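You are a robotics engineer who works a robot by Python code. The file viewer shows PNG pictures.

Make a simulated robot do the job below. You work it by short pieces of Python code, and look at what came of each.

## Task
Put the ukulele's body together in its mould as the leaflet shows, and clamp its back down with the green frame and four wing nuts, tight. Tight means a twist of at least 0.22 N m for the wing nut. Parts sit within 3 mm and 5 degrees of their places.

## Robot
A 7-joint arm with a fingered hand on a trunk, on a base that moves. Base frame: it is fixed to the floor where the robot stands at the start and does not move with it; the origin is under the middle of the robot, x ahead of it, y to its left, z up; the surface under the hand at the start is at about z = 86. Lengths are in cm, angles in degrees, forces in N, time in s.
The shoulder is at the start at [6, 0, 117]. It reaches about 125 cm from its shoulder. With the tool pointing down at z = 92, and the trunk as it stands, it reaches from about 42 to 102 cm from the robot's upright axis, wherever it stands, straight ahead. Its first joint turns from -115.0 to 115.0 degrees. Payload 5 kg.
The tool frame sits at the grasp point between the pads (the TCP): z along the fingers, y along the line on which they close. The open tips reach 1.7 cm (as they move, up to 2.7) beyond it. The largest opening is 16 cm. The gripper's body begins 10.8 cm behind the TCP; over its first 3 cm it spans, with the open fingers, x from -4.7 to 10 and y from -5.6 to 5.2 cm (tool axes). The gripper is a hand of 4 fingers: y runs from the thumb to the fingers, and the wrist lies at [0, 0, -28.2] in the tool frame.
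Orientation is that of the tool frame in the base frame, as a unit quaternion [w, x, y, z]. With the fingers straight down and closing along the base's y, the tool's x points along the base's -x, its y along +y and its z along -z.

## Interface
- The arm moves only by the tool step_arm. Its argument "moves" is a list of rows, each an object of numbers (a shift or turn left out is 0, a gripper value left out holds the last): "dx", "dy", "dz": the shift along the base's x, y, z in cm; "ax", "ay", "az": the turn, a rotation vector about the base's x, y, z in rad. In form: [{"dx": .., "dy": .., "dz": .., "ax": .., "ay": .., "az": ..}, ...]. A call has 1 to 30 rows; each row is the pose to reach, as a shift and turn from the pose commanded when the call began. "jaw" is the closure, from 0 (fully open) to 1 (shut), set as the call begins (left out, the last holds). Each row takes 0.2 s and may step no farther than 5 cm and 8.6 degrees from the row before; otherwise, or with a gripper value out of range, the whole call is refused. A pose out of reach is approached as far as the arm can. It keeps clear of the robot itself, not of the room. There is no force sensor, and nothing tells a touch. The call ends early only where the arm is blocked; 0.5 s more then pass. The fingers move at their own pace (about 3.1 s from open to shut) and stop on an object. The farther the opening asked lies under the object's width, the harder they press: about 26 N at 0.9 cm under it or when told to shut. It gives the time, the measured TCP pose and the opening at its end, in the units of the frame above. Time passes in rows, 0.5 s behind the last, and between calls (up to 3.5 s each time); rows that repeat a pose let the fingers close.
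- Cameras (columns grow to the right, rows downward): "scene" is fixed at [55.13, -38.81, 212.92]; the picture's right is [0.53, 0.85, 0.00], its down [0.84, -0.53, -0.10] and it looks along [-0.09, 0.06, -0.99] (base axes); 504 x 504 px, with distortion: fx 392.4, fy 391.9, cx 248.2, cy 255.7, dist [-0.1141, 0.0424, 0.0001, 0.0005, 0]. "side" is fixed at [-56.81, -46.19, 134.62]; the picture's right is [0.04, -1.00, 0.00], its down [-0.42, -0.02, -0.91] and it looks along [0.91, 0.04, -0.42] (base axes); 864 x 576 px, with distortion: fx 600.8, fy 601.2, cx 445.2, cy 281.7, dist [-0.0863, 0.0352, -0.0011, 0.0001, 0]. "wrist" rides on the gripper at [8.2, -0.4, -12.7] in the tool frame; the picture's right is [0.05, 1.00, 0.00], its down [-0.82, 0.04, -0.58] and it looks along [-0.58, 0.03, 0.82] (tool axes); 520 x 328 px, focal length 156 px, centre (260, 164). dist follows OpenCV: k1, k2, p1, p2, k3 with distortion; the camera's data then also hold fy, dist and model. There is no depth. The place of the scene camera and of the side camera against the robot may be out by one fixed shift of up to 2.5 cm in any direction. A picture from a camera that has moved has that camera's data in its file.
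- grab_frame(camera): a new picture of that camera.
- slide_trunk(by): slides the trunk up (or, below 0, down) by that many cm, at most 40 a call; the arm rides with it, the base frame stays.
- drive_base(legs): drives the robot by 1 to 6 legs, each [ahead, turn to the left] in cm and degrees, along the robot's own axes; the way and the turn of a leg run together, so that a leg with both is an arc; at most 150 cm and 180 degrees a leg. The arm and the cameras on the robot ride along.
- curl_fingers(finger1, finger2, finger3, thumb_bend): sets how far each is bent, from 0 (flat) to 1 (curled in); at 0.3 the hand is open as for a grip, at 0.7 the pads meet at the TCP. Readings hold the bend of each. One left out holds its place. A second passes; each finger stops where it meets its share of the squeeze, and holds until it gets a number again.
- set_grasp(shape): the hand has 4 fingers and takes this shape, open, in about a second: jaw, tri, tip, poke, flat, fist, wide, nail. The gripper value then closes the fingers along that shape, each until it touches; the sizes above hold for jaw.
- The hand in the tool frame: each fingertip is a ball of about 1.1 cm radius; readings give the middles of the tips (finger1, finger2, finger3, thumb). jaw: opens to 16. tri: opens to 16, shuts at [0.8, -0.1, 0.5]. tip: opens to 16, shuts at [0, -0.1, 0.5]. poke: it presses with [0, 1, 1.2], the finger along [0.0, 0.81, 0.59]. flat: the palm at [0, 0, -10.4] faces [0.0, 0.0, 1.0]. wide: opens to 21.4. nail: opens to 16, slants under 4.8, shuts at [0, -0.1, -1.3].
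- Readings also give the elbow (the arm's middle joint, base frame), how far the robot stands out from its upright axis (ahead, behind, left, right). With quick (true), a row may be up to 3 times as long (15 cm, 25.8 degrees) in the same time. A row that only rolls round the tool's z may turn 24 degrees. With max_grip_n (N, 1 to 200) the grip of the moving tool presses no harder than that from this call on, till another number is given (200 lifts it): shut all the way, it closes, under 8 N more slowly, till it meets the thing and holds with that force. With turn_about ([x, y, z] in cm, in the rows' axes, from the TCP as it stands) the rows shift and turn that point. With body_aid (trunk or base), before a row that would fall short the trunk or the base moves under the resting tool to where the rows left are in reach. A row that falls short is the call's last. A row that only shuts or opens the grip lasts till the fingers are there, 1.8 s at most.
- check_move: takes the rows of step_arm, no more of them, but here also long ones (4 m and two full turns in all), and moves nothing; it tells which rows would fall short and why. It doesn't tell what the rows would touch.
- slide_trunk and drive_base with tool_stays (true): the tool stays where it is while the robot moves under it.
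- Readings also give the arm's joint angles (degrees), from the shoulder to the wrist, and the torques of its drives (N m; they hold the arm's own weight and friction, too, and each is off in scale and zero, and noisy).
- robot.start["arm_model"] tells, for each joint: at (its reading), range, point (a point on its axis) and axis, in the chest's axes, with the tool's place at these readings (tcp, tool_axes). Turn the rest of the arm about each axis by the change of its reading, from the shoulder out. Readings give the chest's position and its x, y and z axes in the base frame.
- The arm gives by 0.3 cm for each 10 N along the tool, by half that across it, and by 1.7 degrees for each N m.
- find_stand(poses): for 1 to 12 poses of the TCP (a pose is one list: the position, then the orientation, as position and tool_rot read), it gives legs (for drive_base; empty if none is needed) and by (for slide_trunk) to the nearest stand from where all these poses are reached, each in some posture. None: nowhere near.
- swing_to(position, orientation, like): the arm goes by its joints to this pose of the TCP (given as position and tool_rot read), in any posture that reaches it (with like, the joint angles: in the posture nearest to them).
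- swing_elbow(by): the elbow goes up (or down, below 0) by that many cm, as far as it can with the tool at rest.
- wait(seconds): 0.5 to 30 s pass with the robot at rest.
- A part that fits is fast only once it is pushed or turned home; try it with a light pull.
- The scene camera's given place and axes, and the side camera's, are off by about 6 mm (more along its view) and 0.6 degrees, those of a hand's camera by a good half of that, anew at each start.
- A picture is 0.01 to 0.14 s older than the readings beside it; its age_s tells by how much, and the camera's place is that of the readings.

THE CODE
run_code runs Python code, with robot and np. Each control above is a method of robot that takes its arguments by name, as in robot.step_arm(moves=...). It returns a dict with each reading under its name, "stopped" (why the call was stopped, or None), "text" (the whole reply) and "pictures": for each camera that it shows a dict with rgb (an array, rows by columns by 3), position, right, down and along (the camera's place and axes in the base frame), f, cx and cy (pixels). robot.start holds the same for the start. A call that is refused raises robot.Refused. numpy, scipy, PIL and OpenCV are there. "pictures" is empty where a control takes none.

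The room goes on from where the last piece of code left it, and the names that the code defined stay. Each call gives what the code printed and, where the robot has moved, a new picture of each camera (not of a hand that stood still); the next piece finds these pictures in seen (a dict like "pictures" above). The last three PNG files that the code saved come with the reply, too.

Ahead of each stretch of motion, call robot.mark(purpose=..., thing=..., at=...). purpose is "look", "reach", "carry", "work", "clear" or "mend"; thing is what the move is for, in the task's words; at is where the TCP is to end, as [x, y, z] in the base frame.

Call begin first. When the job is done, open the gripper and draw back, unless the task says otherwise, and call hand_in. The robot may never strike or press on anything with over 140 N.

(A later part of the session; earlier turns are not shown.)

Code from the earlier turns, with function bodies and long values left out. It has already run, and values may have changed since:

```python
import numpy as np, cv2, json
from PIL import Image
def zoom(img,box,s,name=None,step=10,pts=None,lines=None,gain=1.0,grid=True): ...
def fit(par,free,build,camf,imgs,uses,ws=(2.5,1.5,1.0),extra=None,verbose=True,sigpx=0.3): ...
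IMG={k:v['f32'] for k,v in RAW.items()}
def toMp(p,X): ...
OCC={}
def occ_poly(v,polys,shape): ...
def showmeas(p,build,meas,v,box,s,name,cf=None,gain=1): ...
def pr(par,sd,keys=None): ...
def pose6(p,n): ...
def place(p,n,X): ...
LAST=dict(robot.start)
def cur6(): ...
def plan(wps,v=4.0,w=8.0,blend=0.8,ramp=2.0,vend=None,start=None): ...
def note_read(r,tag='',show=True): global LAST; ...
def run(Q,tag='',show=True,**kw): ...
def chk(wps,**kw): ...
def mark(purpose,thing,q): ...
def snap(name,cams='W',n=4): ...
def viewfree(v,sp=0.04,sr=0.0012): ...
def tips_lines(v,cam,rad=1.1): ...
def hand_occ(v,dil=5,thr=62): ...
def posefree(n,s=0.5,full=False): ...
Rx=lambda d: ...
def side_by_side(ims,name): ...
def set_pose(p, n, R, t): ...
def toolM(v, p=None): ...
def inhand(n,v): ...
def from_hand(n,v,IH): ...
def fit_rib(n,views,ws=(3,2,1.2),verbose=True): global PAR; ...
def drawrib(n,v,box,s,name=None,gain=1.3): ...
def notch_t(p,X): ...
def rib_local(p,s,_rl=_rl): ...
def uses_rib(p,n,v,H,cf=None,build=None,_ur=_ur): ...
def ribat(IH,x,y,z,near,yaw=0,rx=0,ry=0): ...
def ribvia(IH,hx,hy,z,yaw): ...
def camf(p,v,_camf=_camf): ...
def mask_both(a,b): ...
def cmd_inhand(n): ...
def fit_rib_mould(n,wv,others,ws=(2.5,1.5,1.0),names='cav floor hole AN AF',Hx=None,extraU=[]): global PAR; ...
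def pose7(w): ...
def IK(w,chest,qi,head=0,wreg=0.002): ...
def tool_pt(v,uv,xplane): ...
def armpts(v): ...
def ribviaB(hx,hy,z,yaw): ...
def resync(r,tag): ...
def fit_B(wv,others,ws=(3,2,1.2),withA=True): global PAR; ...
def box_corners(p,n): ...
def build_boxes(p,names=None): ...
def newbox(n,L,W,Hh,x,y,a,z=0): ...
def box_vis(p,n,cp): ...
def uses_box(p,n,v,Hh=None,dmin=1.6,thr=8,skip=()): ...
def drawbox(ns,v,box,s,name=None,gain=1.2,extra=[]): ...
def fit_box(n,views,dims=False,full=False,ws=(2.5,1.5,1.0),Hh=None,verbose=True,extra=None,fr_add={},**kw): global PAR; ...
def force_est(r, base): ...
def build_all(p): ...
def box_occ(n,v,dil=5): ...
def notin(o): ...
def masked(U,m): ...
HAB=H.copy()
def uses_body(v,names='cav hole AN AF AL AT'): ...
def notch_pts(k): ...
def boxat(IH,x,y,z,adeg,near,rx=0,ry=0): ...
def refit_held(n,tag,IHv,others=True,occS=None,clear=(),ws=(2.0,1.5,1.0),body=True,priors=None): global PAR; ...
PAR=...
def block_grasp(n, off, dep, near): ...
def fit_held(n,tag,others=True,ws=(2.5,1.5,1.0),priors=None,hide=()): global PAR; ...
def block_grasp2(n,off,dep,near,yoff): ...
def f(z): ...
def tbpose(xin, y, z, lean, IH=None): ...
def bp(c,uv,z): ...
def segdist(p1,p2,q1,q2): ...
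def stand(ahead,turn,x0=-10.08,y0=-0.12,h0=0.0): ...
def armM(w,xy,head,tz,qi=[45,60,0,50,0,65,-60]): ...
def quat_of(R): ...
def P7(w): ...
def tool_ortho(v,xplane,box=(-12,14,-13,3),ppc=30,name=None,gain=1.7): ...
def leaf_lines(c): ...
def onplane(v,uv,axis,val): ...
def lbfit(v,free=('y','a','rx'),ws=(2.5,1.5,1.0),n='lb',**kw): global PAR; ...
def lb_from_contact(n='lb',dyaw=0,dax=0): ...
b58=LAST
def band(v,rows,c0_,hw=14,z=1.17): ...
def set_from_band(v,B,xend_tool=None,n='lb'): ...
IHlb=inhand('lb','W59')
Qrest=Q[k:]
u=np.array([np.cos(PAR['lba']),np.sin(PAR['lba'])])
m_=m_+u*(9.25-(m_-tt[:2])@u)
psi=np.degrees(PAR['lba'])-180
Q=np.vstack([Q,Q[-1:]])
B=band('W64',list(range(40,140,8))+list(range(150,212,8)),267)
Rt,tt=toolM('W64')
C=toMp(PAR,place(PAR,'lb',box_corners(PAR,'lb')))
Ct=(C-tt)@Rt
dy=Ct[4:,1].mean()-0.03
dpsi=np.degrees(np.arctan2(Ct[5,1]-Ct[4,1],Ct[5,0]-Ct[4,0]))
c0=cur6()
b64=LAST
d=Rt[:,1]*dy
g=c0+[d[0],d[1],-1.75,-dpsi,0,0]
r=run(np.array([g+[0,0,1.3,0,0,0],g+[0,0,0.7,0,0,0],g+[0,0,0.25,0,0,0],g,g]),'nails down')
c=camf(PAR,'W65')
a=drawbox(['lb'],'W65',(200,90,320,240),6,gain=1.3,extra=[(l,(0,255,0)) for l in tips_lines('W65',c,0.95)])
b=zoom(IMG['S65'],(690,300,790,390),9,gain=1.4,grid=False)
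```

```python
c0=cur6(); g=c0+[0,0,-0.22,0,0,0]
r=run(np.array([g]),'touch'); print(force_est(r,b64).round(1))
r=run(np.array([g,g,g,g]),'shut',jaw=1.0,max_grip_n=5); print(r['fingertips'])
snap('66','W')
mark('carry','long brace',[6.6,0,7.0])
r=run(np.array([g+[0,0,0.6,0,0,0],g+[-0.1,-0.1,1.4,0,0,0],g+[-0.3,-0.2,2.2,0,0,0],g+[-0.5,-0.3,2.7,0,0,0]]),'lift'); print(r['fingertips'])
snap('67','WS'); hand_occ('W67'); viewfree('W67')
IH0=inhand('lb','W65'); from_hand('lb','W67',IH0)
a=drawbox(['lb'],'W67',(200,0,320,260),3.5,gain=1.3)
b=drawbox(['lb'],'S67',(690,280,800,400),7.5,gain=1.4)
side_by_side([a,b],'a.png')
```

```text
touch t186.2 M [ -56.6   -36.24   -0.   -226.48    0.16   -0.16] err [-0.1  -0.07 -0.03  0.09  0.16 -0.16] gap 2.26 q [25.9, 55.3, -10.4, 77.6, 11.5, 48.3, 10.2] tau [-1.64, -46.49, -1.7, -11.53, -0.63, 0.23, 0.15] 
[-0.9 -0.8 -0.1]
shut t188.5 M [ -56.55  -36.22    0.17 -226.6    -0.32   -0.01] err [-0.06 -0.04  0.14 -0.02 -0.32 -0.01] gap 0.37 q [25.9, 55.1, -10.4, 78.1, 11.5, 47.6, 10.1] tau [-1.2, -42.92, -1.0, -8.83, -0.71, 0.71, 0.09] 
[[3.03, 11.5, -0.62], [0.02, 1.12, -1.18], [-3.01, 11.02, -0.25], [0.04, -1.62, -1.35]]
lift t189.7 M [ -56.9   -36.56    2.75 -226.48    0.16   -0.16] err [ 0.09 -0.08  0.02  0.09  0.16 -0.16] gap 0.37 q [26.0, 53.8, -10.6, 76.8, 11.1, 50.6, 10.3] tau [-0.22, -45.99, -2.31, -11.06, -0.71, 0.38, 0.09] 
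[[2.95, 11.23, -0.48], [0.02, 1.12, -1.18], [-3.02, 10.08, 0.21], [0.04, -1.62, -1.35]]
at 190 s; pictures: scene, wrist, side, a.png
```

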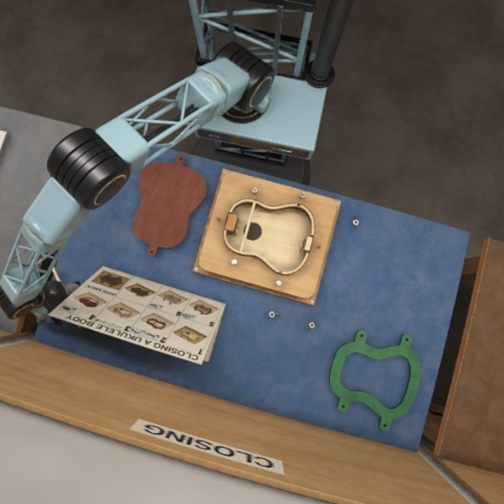

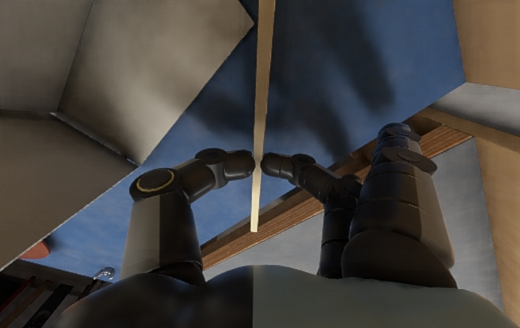

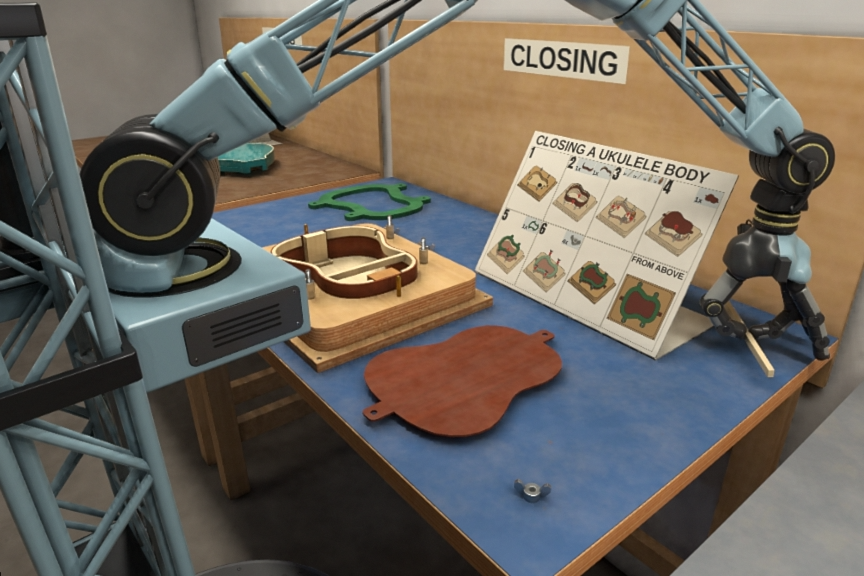

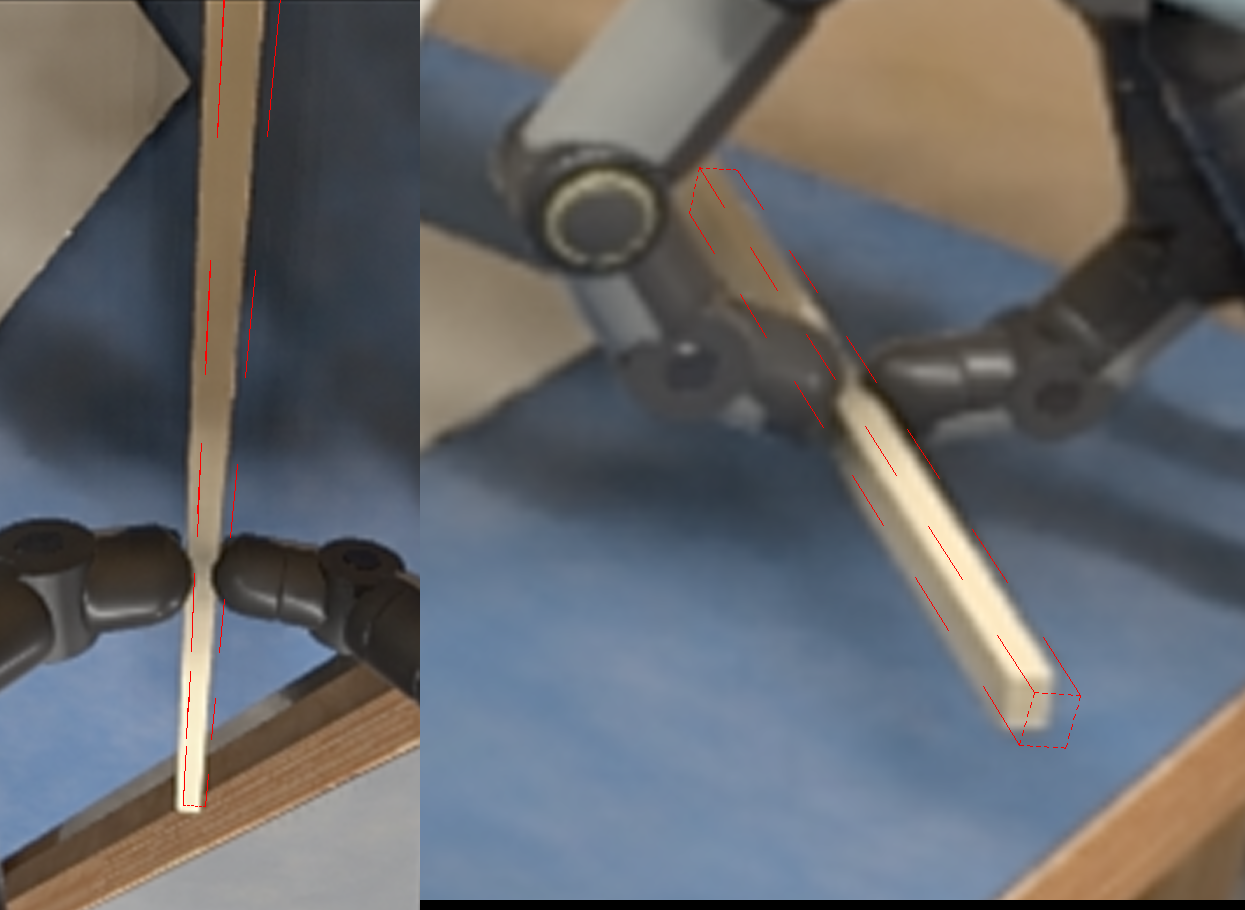

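```python
Rt,tt=toolM('W67')
R0,t0=pose6(PAR,'lb'); set_pose(PAR,'lb',R0,t0-0.25*Rt[:,1]+[0,0,0.15])
OCC['W67'][:]=0; OCC['W67'][143:185,:]=1; OCC['W67'][262:]=1
occ_poly('S67',[[(690,280),(725,280),(725,300),(750,322),(762,320),(800,300),(800,345),(760,342),(740,345),(690,345)]],IMG['S67'].shape)
meas=fit_box('lb',['W67','S67'],full=True,ws=(2.5,1.5,1.0),dmin=1.3,thr=5)
IHlb=inhand('lb','W67'); print(IHlb); print((box_corners(PAR,'lb')@IHlb[0].T+IHlb[1]).round(2))
a=drawbox(['lb'],'W67',(200,0,320,260),3.5,gain=1.3)
b=drawbox(['lb'],'S67',(690,280,800,400),7.5,gain=1.4)
side_by_side([a,b],'a.png')
tool_ortho('W67',0.9,(-9,9,-7,2),70,'b.png')
```

```text
{'lbx': (-56.417, 0.026), 'lby': (-37.006, 0.035), 'lba': (-0.814, 0.001), 'lbz': (2.515, 0.018), 'lbrx': (-0.095, 0.015), 'lbry': (0.002, 0.002)}
(array([[ 1.   ,  0.002,  0.002],
       [ 0.003, -0.995, -0.098],
       [ 0.002,  0.098, -0.995]]), array([ 0.543, -0.053,  0.289]))
[[-10.3    0.34   0.23]
 [ 11.39   0.39   0.26]
 [-10.3   -0.5    0.31]
 [ 11.39  -0.44   0.35]
 [-10.3    0.22  -0.91]
 [ 11.39   0.28  -0.88]
 [-10.3   -0.61  -0.83]
 [ 11.39  -0.55  -0.8 ]]
at 190 s; pictures: a.png, b.png
```

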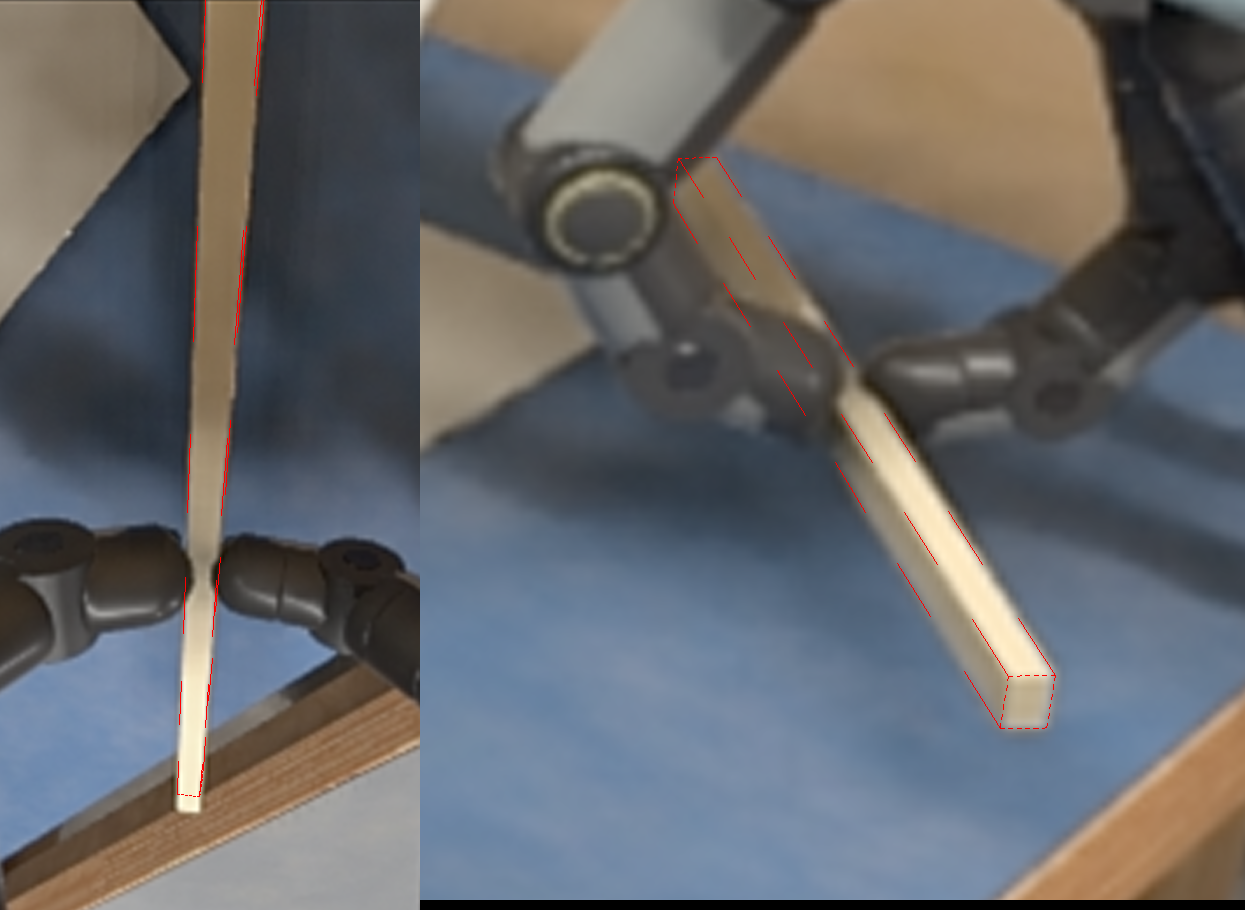

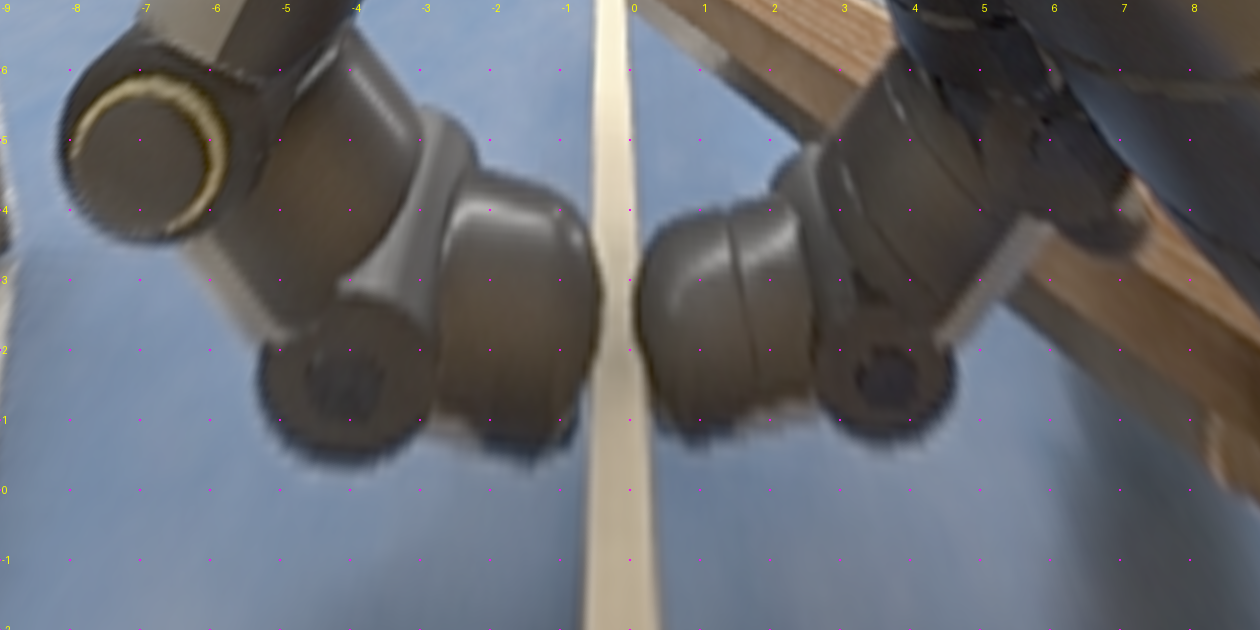

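```python
R0,t0=pose6(PAR,'lb'); cs=toMp(PAR,camf(PAR,'S67').p); dv=(t0-cs)/np.linalg.norm(t0-cs)
set_pose(PAR,'lb',R0,t0-0.65*R0[:,0]+[0,0,0.0]); PAR['lbrx']=-0.04
viewfree('W67')
for w in (2,1.5,1.0):
    U=uses_box(PAR,'lb','W67',dmin=1.3,thr=5)+uses_box(PAR,'lb','S67',dmin=1.3,thr=5)
    fr={**posefree('lb',0.5,True),**viewfree('W67',0.2,0.002)}
    PAR,sd,meas=fit(PAR,fr,lambda p:build_boxes(p,['lb']),camf,IMG,U,ws=(w,),verbose=False)
pr(PAR,sd)
IHlb=inhand('lb','W67'); print((box_corners(PAR,'lb')@IHlb[0].T+IHlb[1]).round(2))
a=drawbox(['lb'],'W67',(235,190,275,245),14,gain=1.0)
b=drawbox(['lb'],'S67',(745,345,785,385),19,gain=1.2)
c_=zoom(IMG['S65'],(737,360,777,400),19,gain=1.2,grid=False)
side_by_side([a,b,c_],'a.png')
for v in ('W65','W67'):
    s=IMG[v][20:60].mean(0); print(v,np.round(IMG[v][30,252:280,0]).astype(int))
```

```text
{'lbx': (-56.856, 0.063), 'lby': (-36.435, 0.165), 'lba': (-0.814, 0.002), 'lbz': (2.6, 0.091), 'lbrx': (-0.091, 0.015), 'lbry': (0.004, 0.002), 'W67dx': (0.049, 0.183), 'W67dy': (0.065, 0.085), 'W67dz': (-0.063, 0.165), 'W67rx': (-0.0, 0.002), 'W67ry': (-0.0, 0.002), 'W67rz': (0.0, 0.002)}
[[-11.06   0.32   0.06]
 [ 10.63   0.39   0.14]
 [-11.06  -0.51   0.14]
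 [ 10.63  -0.44   0.22]
 [-11.06   0.21  -1.08]
 [ 10.63   0.28  -1.01]
 [-11.06  -0.62  -1.  ]
 [ 10.63  -0.55  -0.93]]
W65 [ 13   4   5   5   5   6   6   6  45 108 116 116 115 114 115 115 116 117 117 116 116 118 115  52   8  13  12  13]
W67 [ 12  15  19  21  23  56 120 118 116 116 116 115 115 115 115 114 114 114 115 117 114  55  29  32  30  33  31  31]
at 190 s; pictures: none, as the robot has not moved
```

```python
n1,n2=notch_pts(0); mid=(n1+n2)/2; yaw=np.degrees(np.arctan2(*(n1-n2)[[1,0]])); print(mid,yaw)
h=boxat(IHlb,mid[0],mid[1],9.4,yaw,-90,ry=-3); print(h.round(2))
wps=[[-59.5,-34,5.5,-226,0,0],[-60,-22,11,-220,0,0],[-43,-9,15,-188,0,0],[-15,-6,15,-125,0,0],[3,-1,14,-94,0,1.5],list(h)]
Q=chk(wps,v=3.6,w=7.5,blend=0.9,ramp=3); print(Q.round(1))
```

```text
[ 6.605 -0.054  8.245] 89.81258916727579
[  6.67   0.16   9.54 -90.01   0.21   2.43]
29 rows: every row is in reach
[[ -57.3  -36.1    3.1 -226.5    0.     0. ]
 [ -58.1  -35.     4.1 -226.1    0.     0. ]
 [ -59.1  -32.7    5.8 -225.2    0.     0. ]
 [ -59.6  -29.7    7.4 -223.8    0.     0. ]
 [ -59.7  -26.5    8.9 -222.1    0.     0. ]
 [ -59.3  -23.3   10.3 -219.7    0.     0. ]
 [ -57.6  -20.5   11.4 -215.6    0.     0. ]
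 [ -55.   -18.2   12.2 -210.6    0.     0. ]
 [ -52.2  -16.1   12.8 -205.4    0.     0. ]
 [ -49.5  -14.    13.5 -200.2    0.     0. ]
 [ -46.7  -11.9   14.1 -194.9    0.     0. ]
 [ -43.7  -10.1   14.6 -189.1    0.     0. ]
 [ -40.4   -8.9   14.9 -182.1    0.     0. ]
 [ -37.1   -8.4   15.  -174.8    0.     0. ]
 [ -33.9   -8.    15.  -167.4    0.     0. ]
 [ -30.6   -7.7   15.  -160.1    0.     0. ]
 [ -27.3   -7.3   15.  -152.7    0.     0. ]
 [ -24.1   -7.    15.  -145.4    0.     0. ]
 [ -20.8   -6.6   15.  -138.     0.     0. ]
 [ -17.4   -6.2   15.  -130.7    0.     0. ]
 [ -14.    -5.6   14.9 -123.6    0.     0.2]
 [ -10.6   -4.7   14.7 -117.4    0.     0.4]
 [  -7.2   -3.8   14.6 -111.5    0.     0.7]
 [  -3.8   -2.9   14.4 -105.7    0.     0.9]
 [  -0.4   -1.9   14.   -99.9    0.     1.2]
 [   2.8   -1.    12.9  -94.9    0.1    1.6]
 [   5.1   -0.3   11.2  -91.9    0.1    2.1]
 [   6.3    0.    10.   -90.5    0.2    2.3]
 [   6.7    0.2    9.5  -90.     0.2    2.4]]
at 190 s; pictures: scene, wrist, side
```

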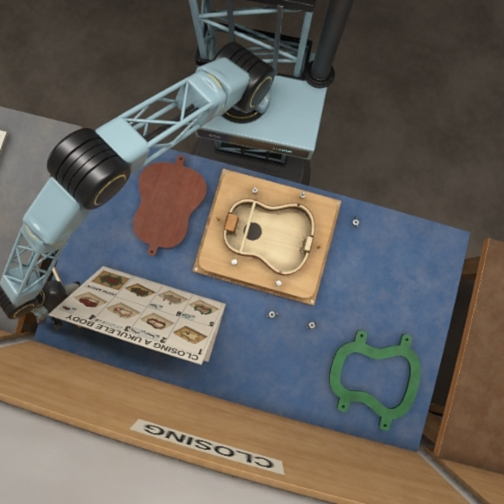

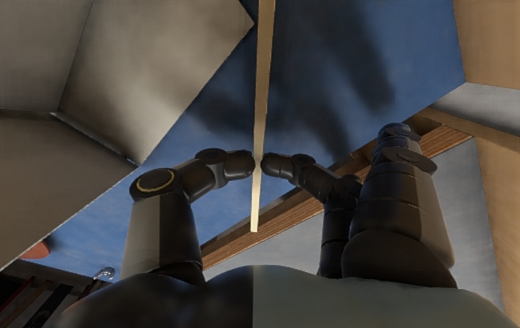

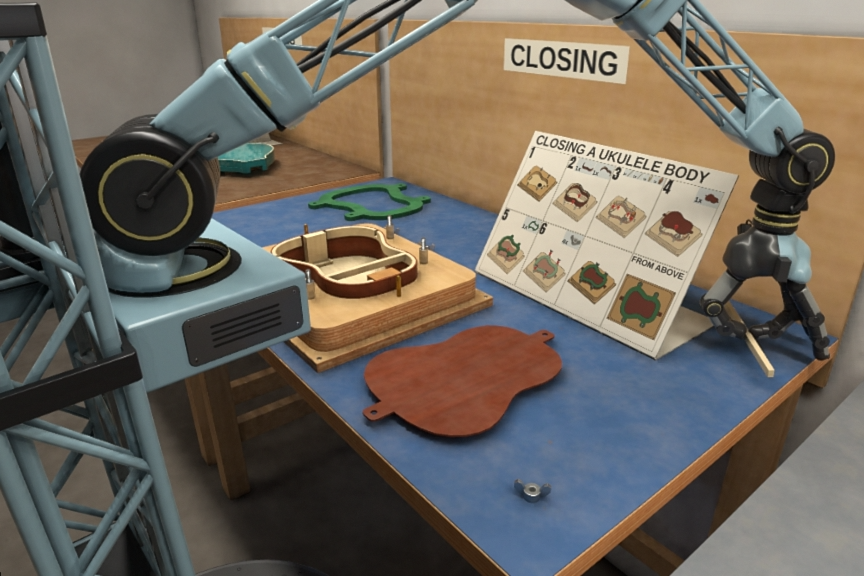

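```python
r=run(Q,'lb hover'); r=run(Q[-1:],'settle',show=True); print(r['fingertips'])
snap('68','WSC'); viewfree('W68'); hand_occ('W68')
from_hand('lb','W68',IHlb)
ACT=['nb','tb','sb','lb']
c=camf(PAR,'W68')
drawbox(['lb','tb'],'W68',(130,0,400,262),4,'a.png',gain=1.2)
```

```text
lb hover t196.0 M [  6.76   0.18   9.74 -89.86   0.35   2.29] err [ 0.08  0.02  0.2   0.14  0.13 -0.13] gap 0.34 q [-10.2, 18.6, 26.1, 137.2, -20.2, 29.3, -33.6] tau [-0.49, -20.44, 2.58, -5.96, -0.7, 0.31, 0.25] 
settle t196.3 M [  6.78   0.17   9.71 -89.86   0.4    2.45] err [0.11 0.01 0.17 0.14 0.19 0.02] gap 0.34 q [-10.2, 18.6, 26.1, 137.2, -20.2, 29.2, -33.7] tau [-0.26, -21.64, 3.55, -6.45, -0.62, 0.31, 0.14] 
[[2.95, 11.23, -0.48], [-0.03, 1.0, -1.21], [-3.02, 10.08, 0.21], [0.04, -1.62, -1.35]]
at 196 s; pictures: scene, wrist, side, a.png
```

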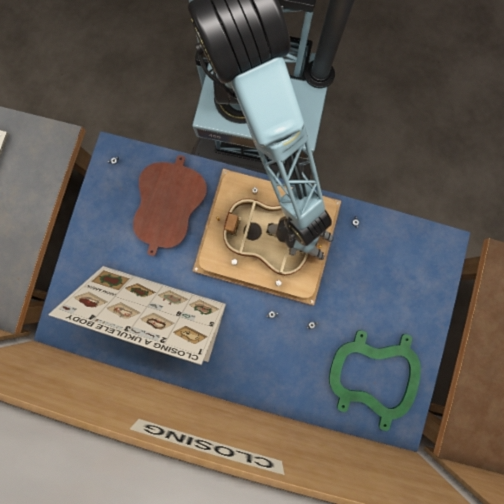

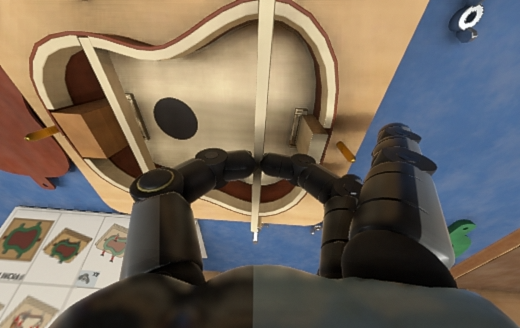

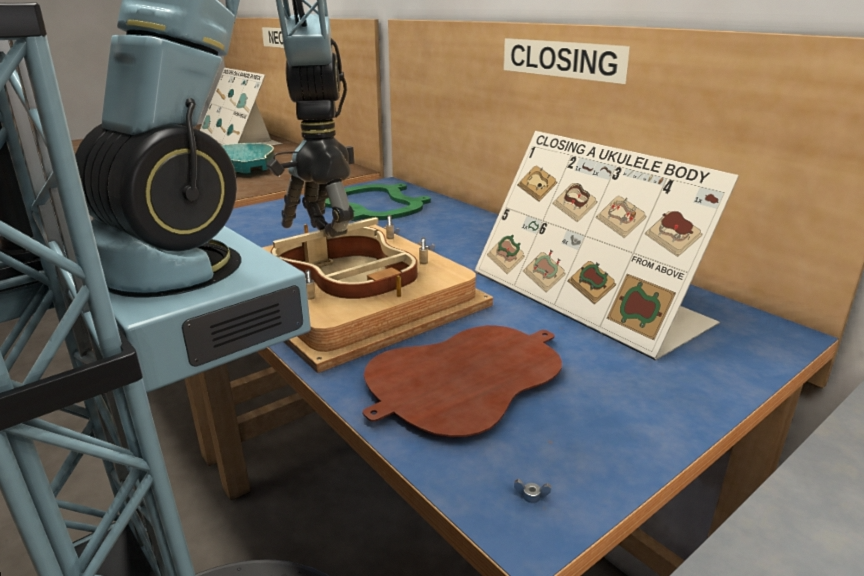

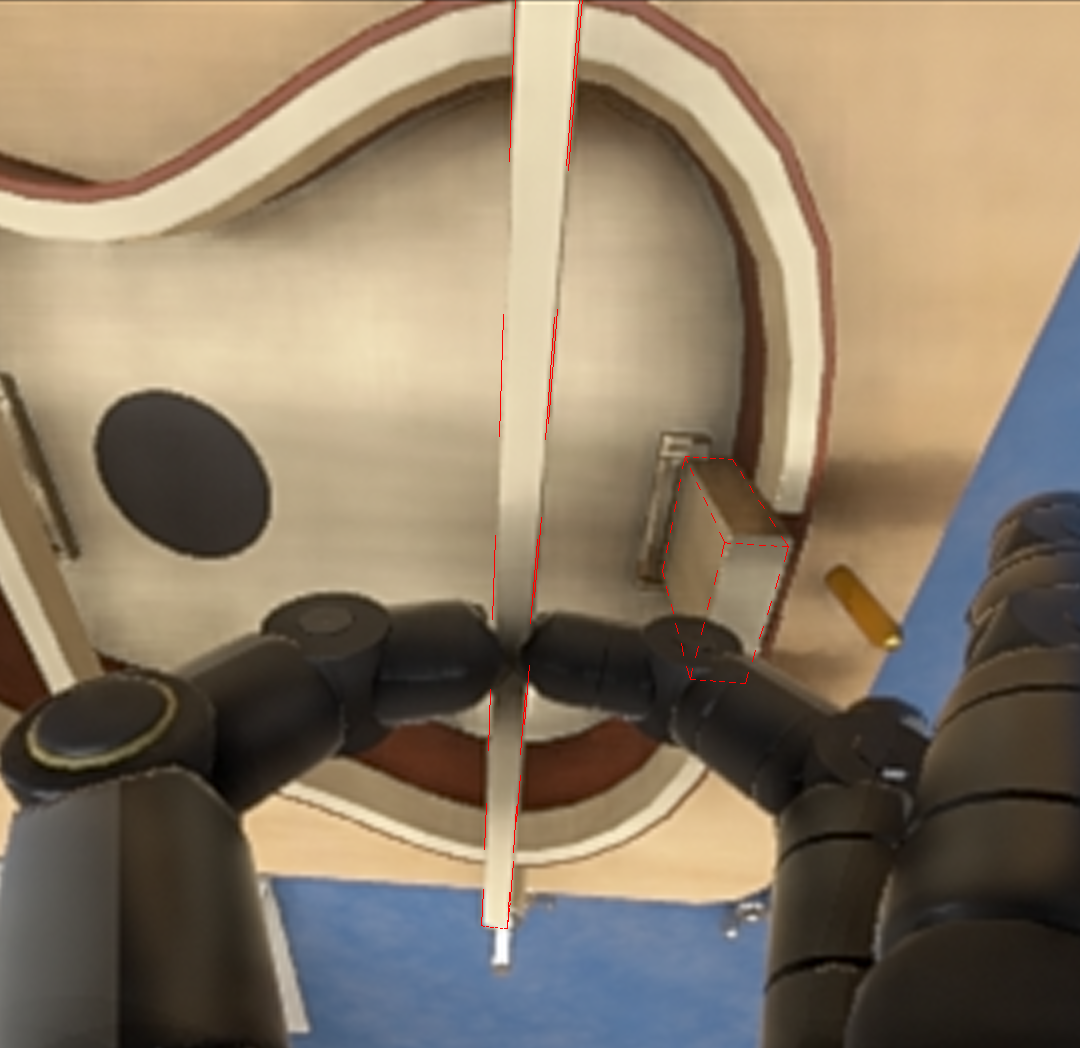

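```python
occ_poly('S68',[[(0,0),(240,0),(240,230),(312,270),(312,340),(0,400)],[(275,130),(360,130),(360,205),(352,232),(325,240),(300,232),(280,228)]],IMG['S68'].shape)
OCC['W68'][143:190,150:350]=1
def fit_brace(tag,side=True,ws=(2,1.5,1.0),ribs=True):
    global PAR
    v='W'+tag; o=box_occ('lb',v,3)|box_occ('sb',v,3)|box_occ('nb',v,3)|box_occ('tb',v,3)
    for w in ws:
        U=masked(uses_body(v),notin(o))+uses_box(PAR,'lb',v,dmin=1.3,thr=6)
        if side: U+=uses_box(PAR,'lb','S'+tag,HAB,dmin=1.8)
        fr={**posefree('lb',0.3,True),**viewfree(v,0.15,0.002)}; fr['lbrx']=(PAR['lbrx'],0.02)
        if ribs: fr.update({n+k:(PAR[n+k],0.04 if k!='a' else 0.003) for n in 'AB' for k in 'xya'})
        PAR,sd,meas=fit(PAR,fr,build_all,camf,IMG,U,ws=(w,),verbose=False)
    pr(PAR,sd); C=toMp(PAR,place(PAR,'lb',box_corners(PAR,'lb')))
    print('bottom far',C[[0,2]].mean(0).round(2),'near',C[[1,3]].mean(0).round(2),'notches',[a.round(2) for a in notch_pts(0)]); return meas
meas=fit_brace('68')
showmeas(PAR,build_all,meas,'W68',(130,0,400,262),4,'a.png',cf=camf)
drawbox(['lb'],'S68',(260,205,410,275),10,'b.png')
print((box_corners(PAR,'lb')@inhand('lb','W68')[0].T+inhand('lb','W68')[1]).round(2))
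```

```text
{'lbx': (6.815, 0.023), 'lby': (-0.041, 0.02), 'lba': (1.568, 0.001), 'lbz': (9.746, 0.011), 'lbrx': (-0.087, 0.015), 'lbry': (-0.005, 0.001), 'W68dx': (0.026, 0.027), 'W68dy': (-0.113, 0.02), 'W68dz': (0.033, 0.01), 'W68rx': (-0.0, 0.001), 'W68ry': (-0.0, 0.001), 'W68rz': (-0.003, 0.001), 'Ax': (0.023, 0.013), 'Ay': (-0.032, 0.018), 'Aa': (-0.002, 0.002), 'Bx': (-0.053, 0.012), 'By': (0.002, 0.013), 'Ba': (-0.001, 0.001)}
bottom far [  6.79 -10.88   9.69] near [ 6.84 10.8   9.8 ] notches [array([ 6.55, 10.86,  8.25]), array([  6.59, -10.91,   8.25])]
[[-10.89   0.39  -0.07]
 [ 10.8    0.47  -0.06]
 [-10.89  -0.44   0.03]
 [ 10.8   -0.37   0.04]
 [-10.89   0.25  -1.21]
 [ 10.8    0.32  -1.2 ]
 [-10.89  -0.58  -1.11]
 [ 10.8   -0.51  -1.1 ]]
at 196 s; pictures: a.png, b.png
```

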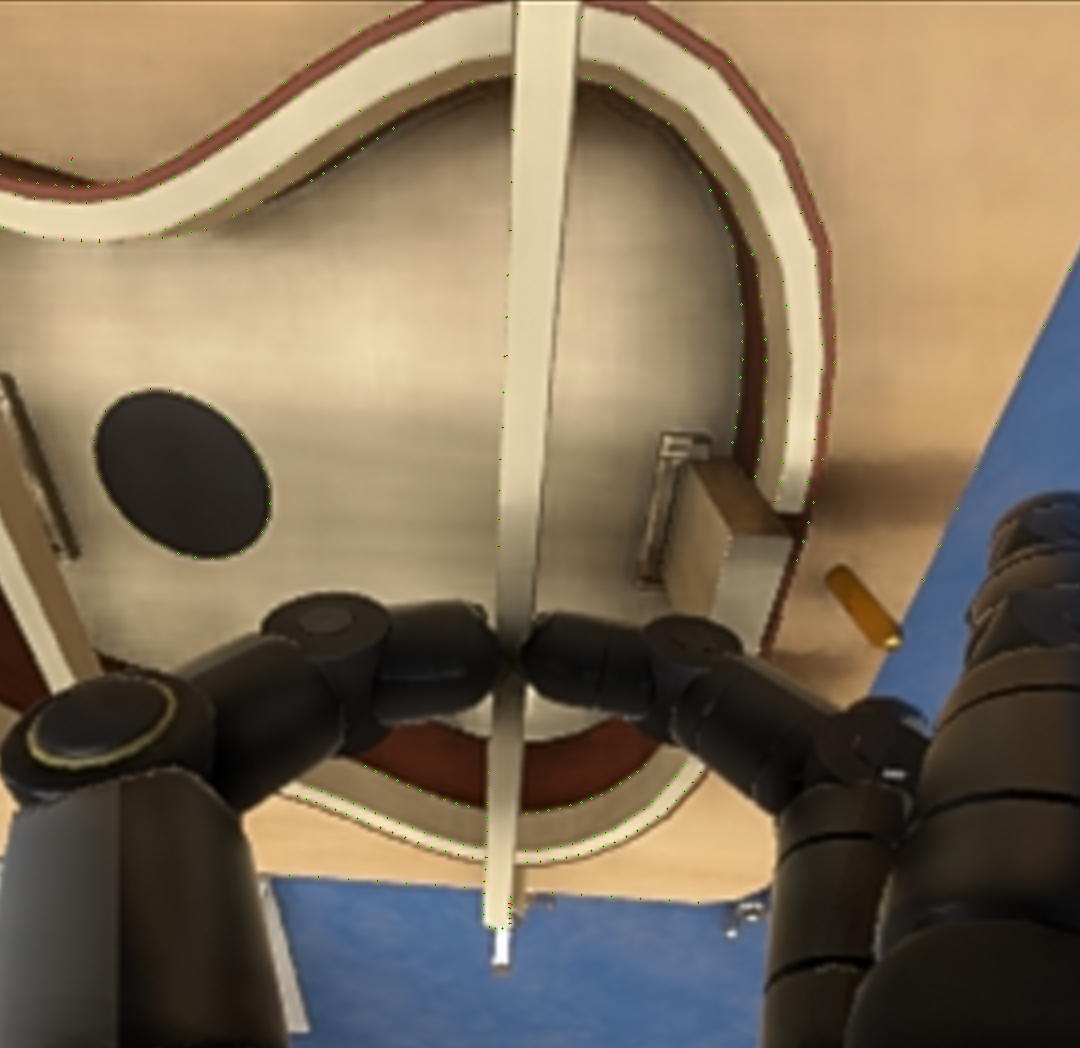

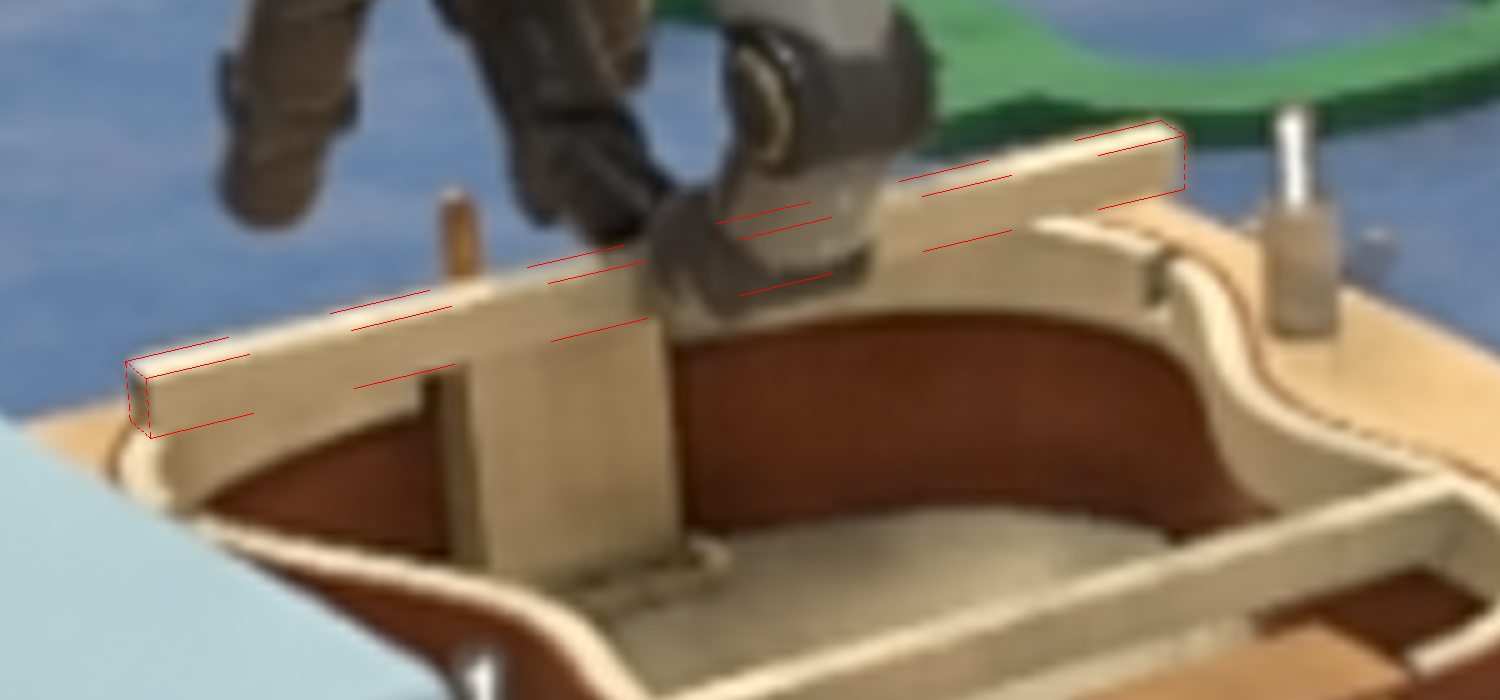

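```python
c0=cur6(); b68=LAST; IHlb=inhand('lb','W68')
g=c0+[-0.23,0.015,-1.3,0.08,-0.3,0.3]
r=run(np.array([c0+[-0.12,0,-0.35,0.05,-0.15,0.1],g+[0,0,0.45,0,0,0],g+[0,0,0.1,0,0,0],g,g]),'over notch'); print(force_est(r,b68).round(1))
snap('69','WS'); viewfree('W69'); hand_occ('W69'); OCC['W69'][143:190,150:350]=1; OCC['S69']=OCC['S68']
for k in ('dx','dy','dz','rx','ry','rz'): PAR['W69'+k]=PAR['W68'+k]
from_hand('lb','W69',IHlb)
meas=fit_brace('69',ws=(1.5,1.0))
a=zoom(IMG['W69'],(245,0,290,25),16,gain=1.0,grid=False); b=zoom(IMG['W69'],(240,205,275,240),12,grid=False)
side_by_side([a,b],'a.png')
drawbox(['lb'],'S69',(260,205,410,275),10,'b.png')
```

```text
over notch t197.6 M [  6.43   0.15   8.28 -89.86  -0.25   2.78] err [-0.02 -0.03  0.04  0.06 -0.16  0.05] gap 0.36 q [-12.3, 20.0, 24.0, 138.0, -23.1, 27.0, -30.8] tau [-0.64, -22.51, 3.35, -5.72, -0.48, 0.5, 0.23] 
[ 1.1  0.3 -1.6]
{'lbx': (6.526, 0.021), 'lby': (0.112, 0.032), 'lba': (1.564, 0.001), 'lbz': (8.292, 0.01), 'lbrx': (-0.077, 0.014), 'lbry': (0.007, 0.001), 'W69dx': (-0.018, 0.027), 'W69dy': (-0.057, 0.021), 'W69dz': (0.018, 0.01), 'W69rx': (-0.004, 0.001), 'W69ry': (-0.0, 0.001), 'W69rz': (-0.004, 0.001), 'Ax': (-0.002, 0.012), 'Ay': (-0.057, 0.018), 'Aa': (-0.001, 0.002), 'Bx': (-0.064, 0.011), 'By': (0.101, 0.015), 'Ba': (0.007, 0.001)}
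bottom far [  6.45 -10.73   8.36] near [ 6.6  10.96  8.22] notches [array([ 6.45, 11.02,  8.25]), array([  6.57, -10.94,   8.25])]
at 198 s; pictures: scene, wrist, side, a.png, b.png
```

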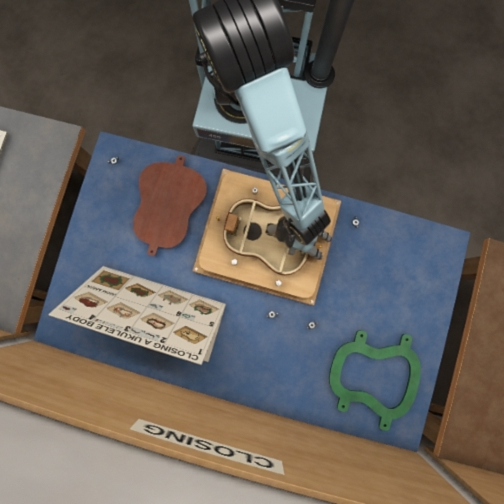

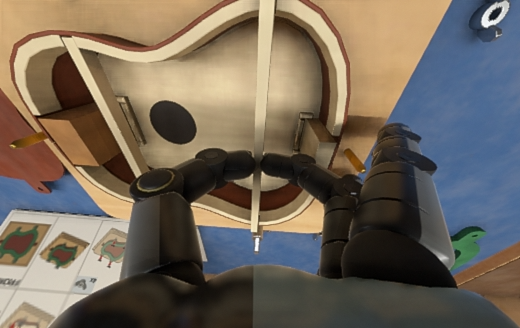

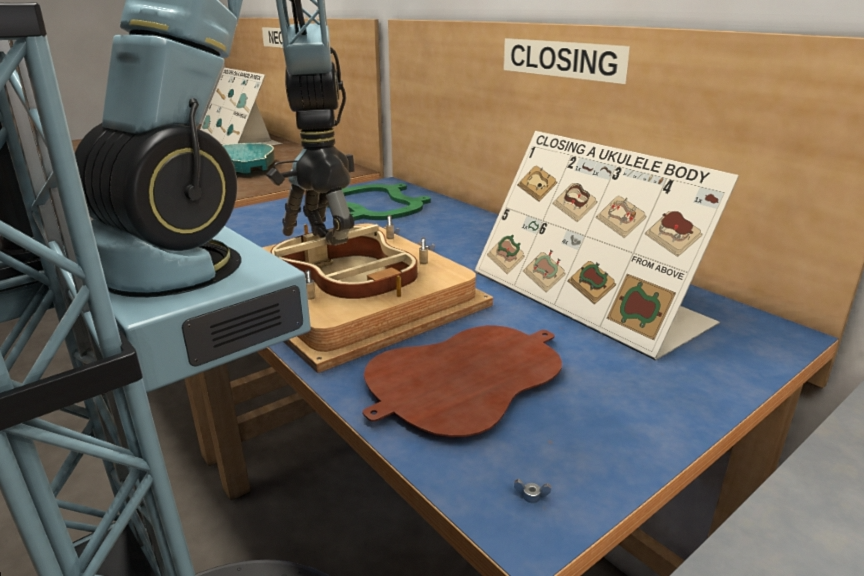

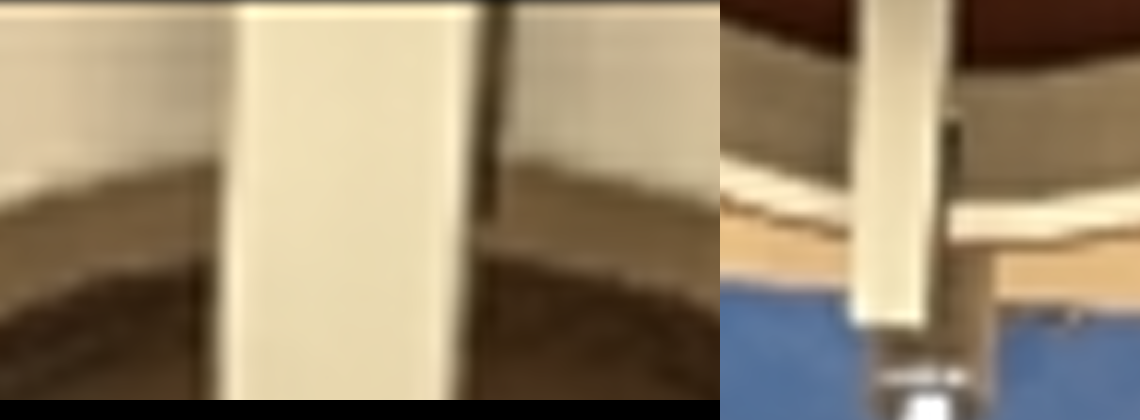

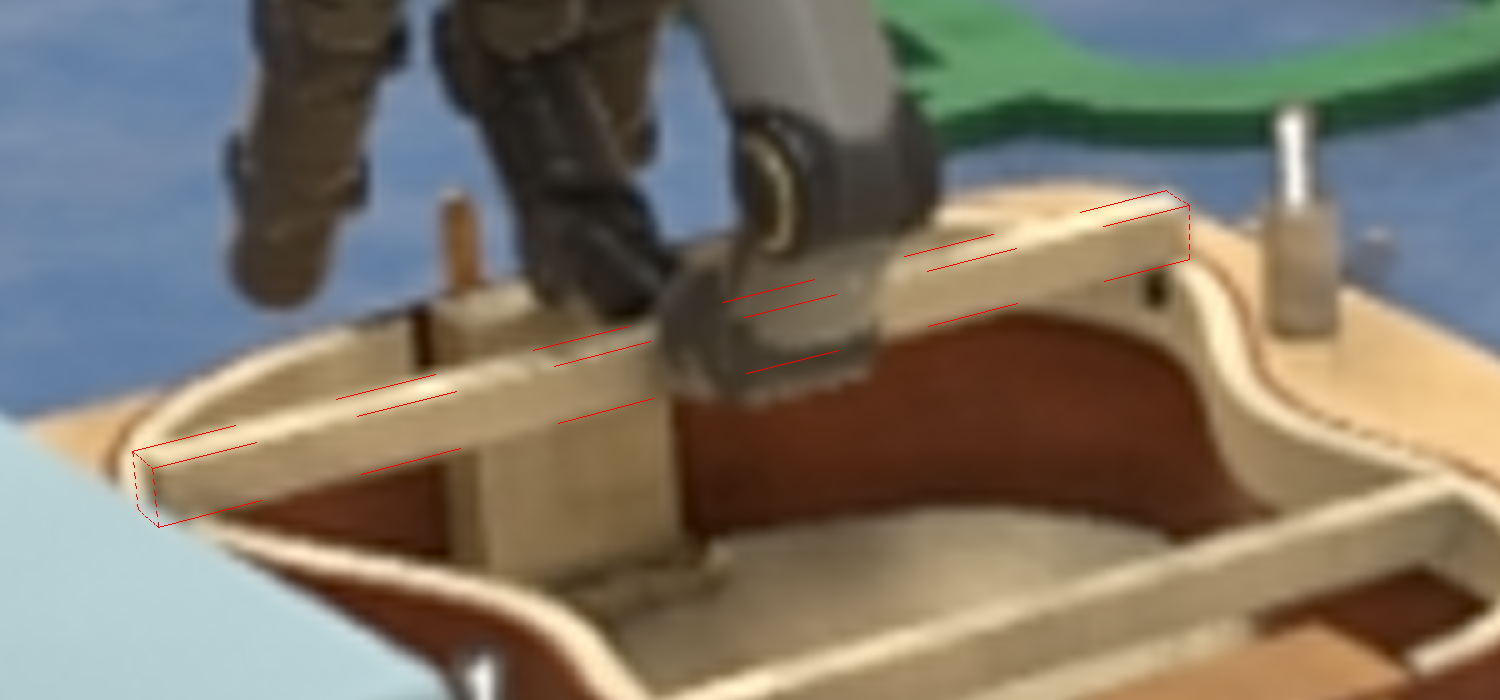

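```python
PAR.update(Ax=0.01,Ay=-0.05,Aa=-0.001,Bx=-0.05,By=0.002,Ba=-0.003)
c0=cur6(); b69=LAST
Q=np.array([c0+[0.08,0,-0.03,0,0,0],c0+[0.16,0.02,-0.12,0,0,0],c0+[0.2,0.03,-0.22,0,0,0],c0+[0.2,0.03,-0.32,0,0,0],c0+[0.2,0.03,-0.32,0,0,0]])
r=run(Q,'find'); print(force_est(r,b69).round(1),r['fingertips'])
snap('70','WS')
a=zoom(IMG['W70'],(245,0,290,25),16,gain=1.0,grid=False); b=zoom(IMG['W70'],(240,205,275,240),12,grid=False)
side_by_side([a,b],'a.png')
ims=[zoom(IMG[v],bx,16,grid=False) for bx in ((265,238,305,268),(355,215,395,245)) for v in ('S69','S70')]
im=Image.new('RGB',(1280,960))
for i,q in enumerate(ims): im.paste(q,((i//2)*640,(i%2)*480))
im.save('b.png')
```

```text
find t198.8 M [  6.7    0.2    7.92 -89.86  -0.25   2.78] err [ 0.06 -0.   -0.    0.06 -0.16  0.05] gap 0.35 q [-12.9, 20.5, 23.7, 137.9, -23.5, 26.7, -30.1] tau [-1.02, -22.14, 2.66, -6.97, -0.77, 0.25, 0.25] 
[-1.8 -0.2  1.1] [[2.95, 11.23, -0.48], [-0.03, 1.0, -1.21], [-3.02, 10.08, 0.21], [0.04, -1.62, -1.35]]
at 199 s; pictures: scene, wrist, side, a.png, b.png
```

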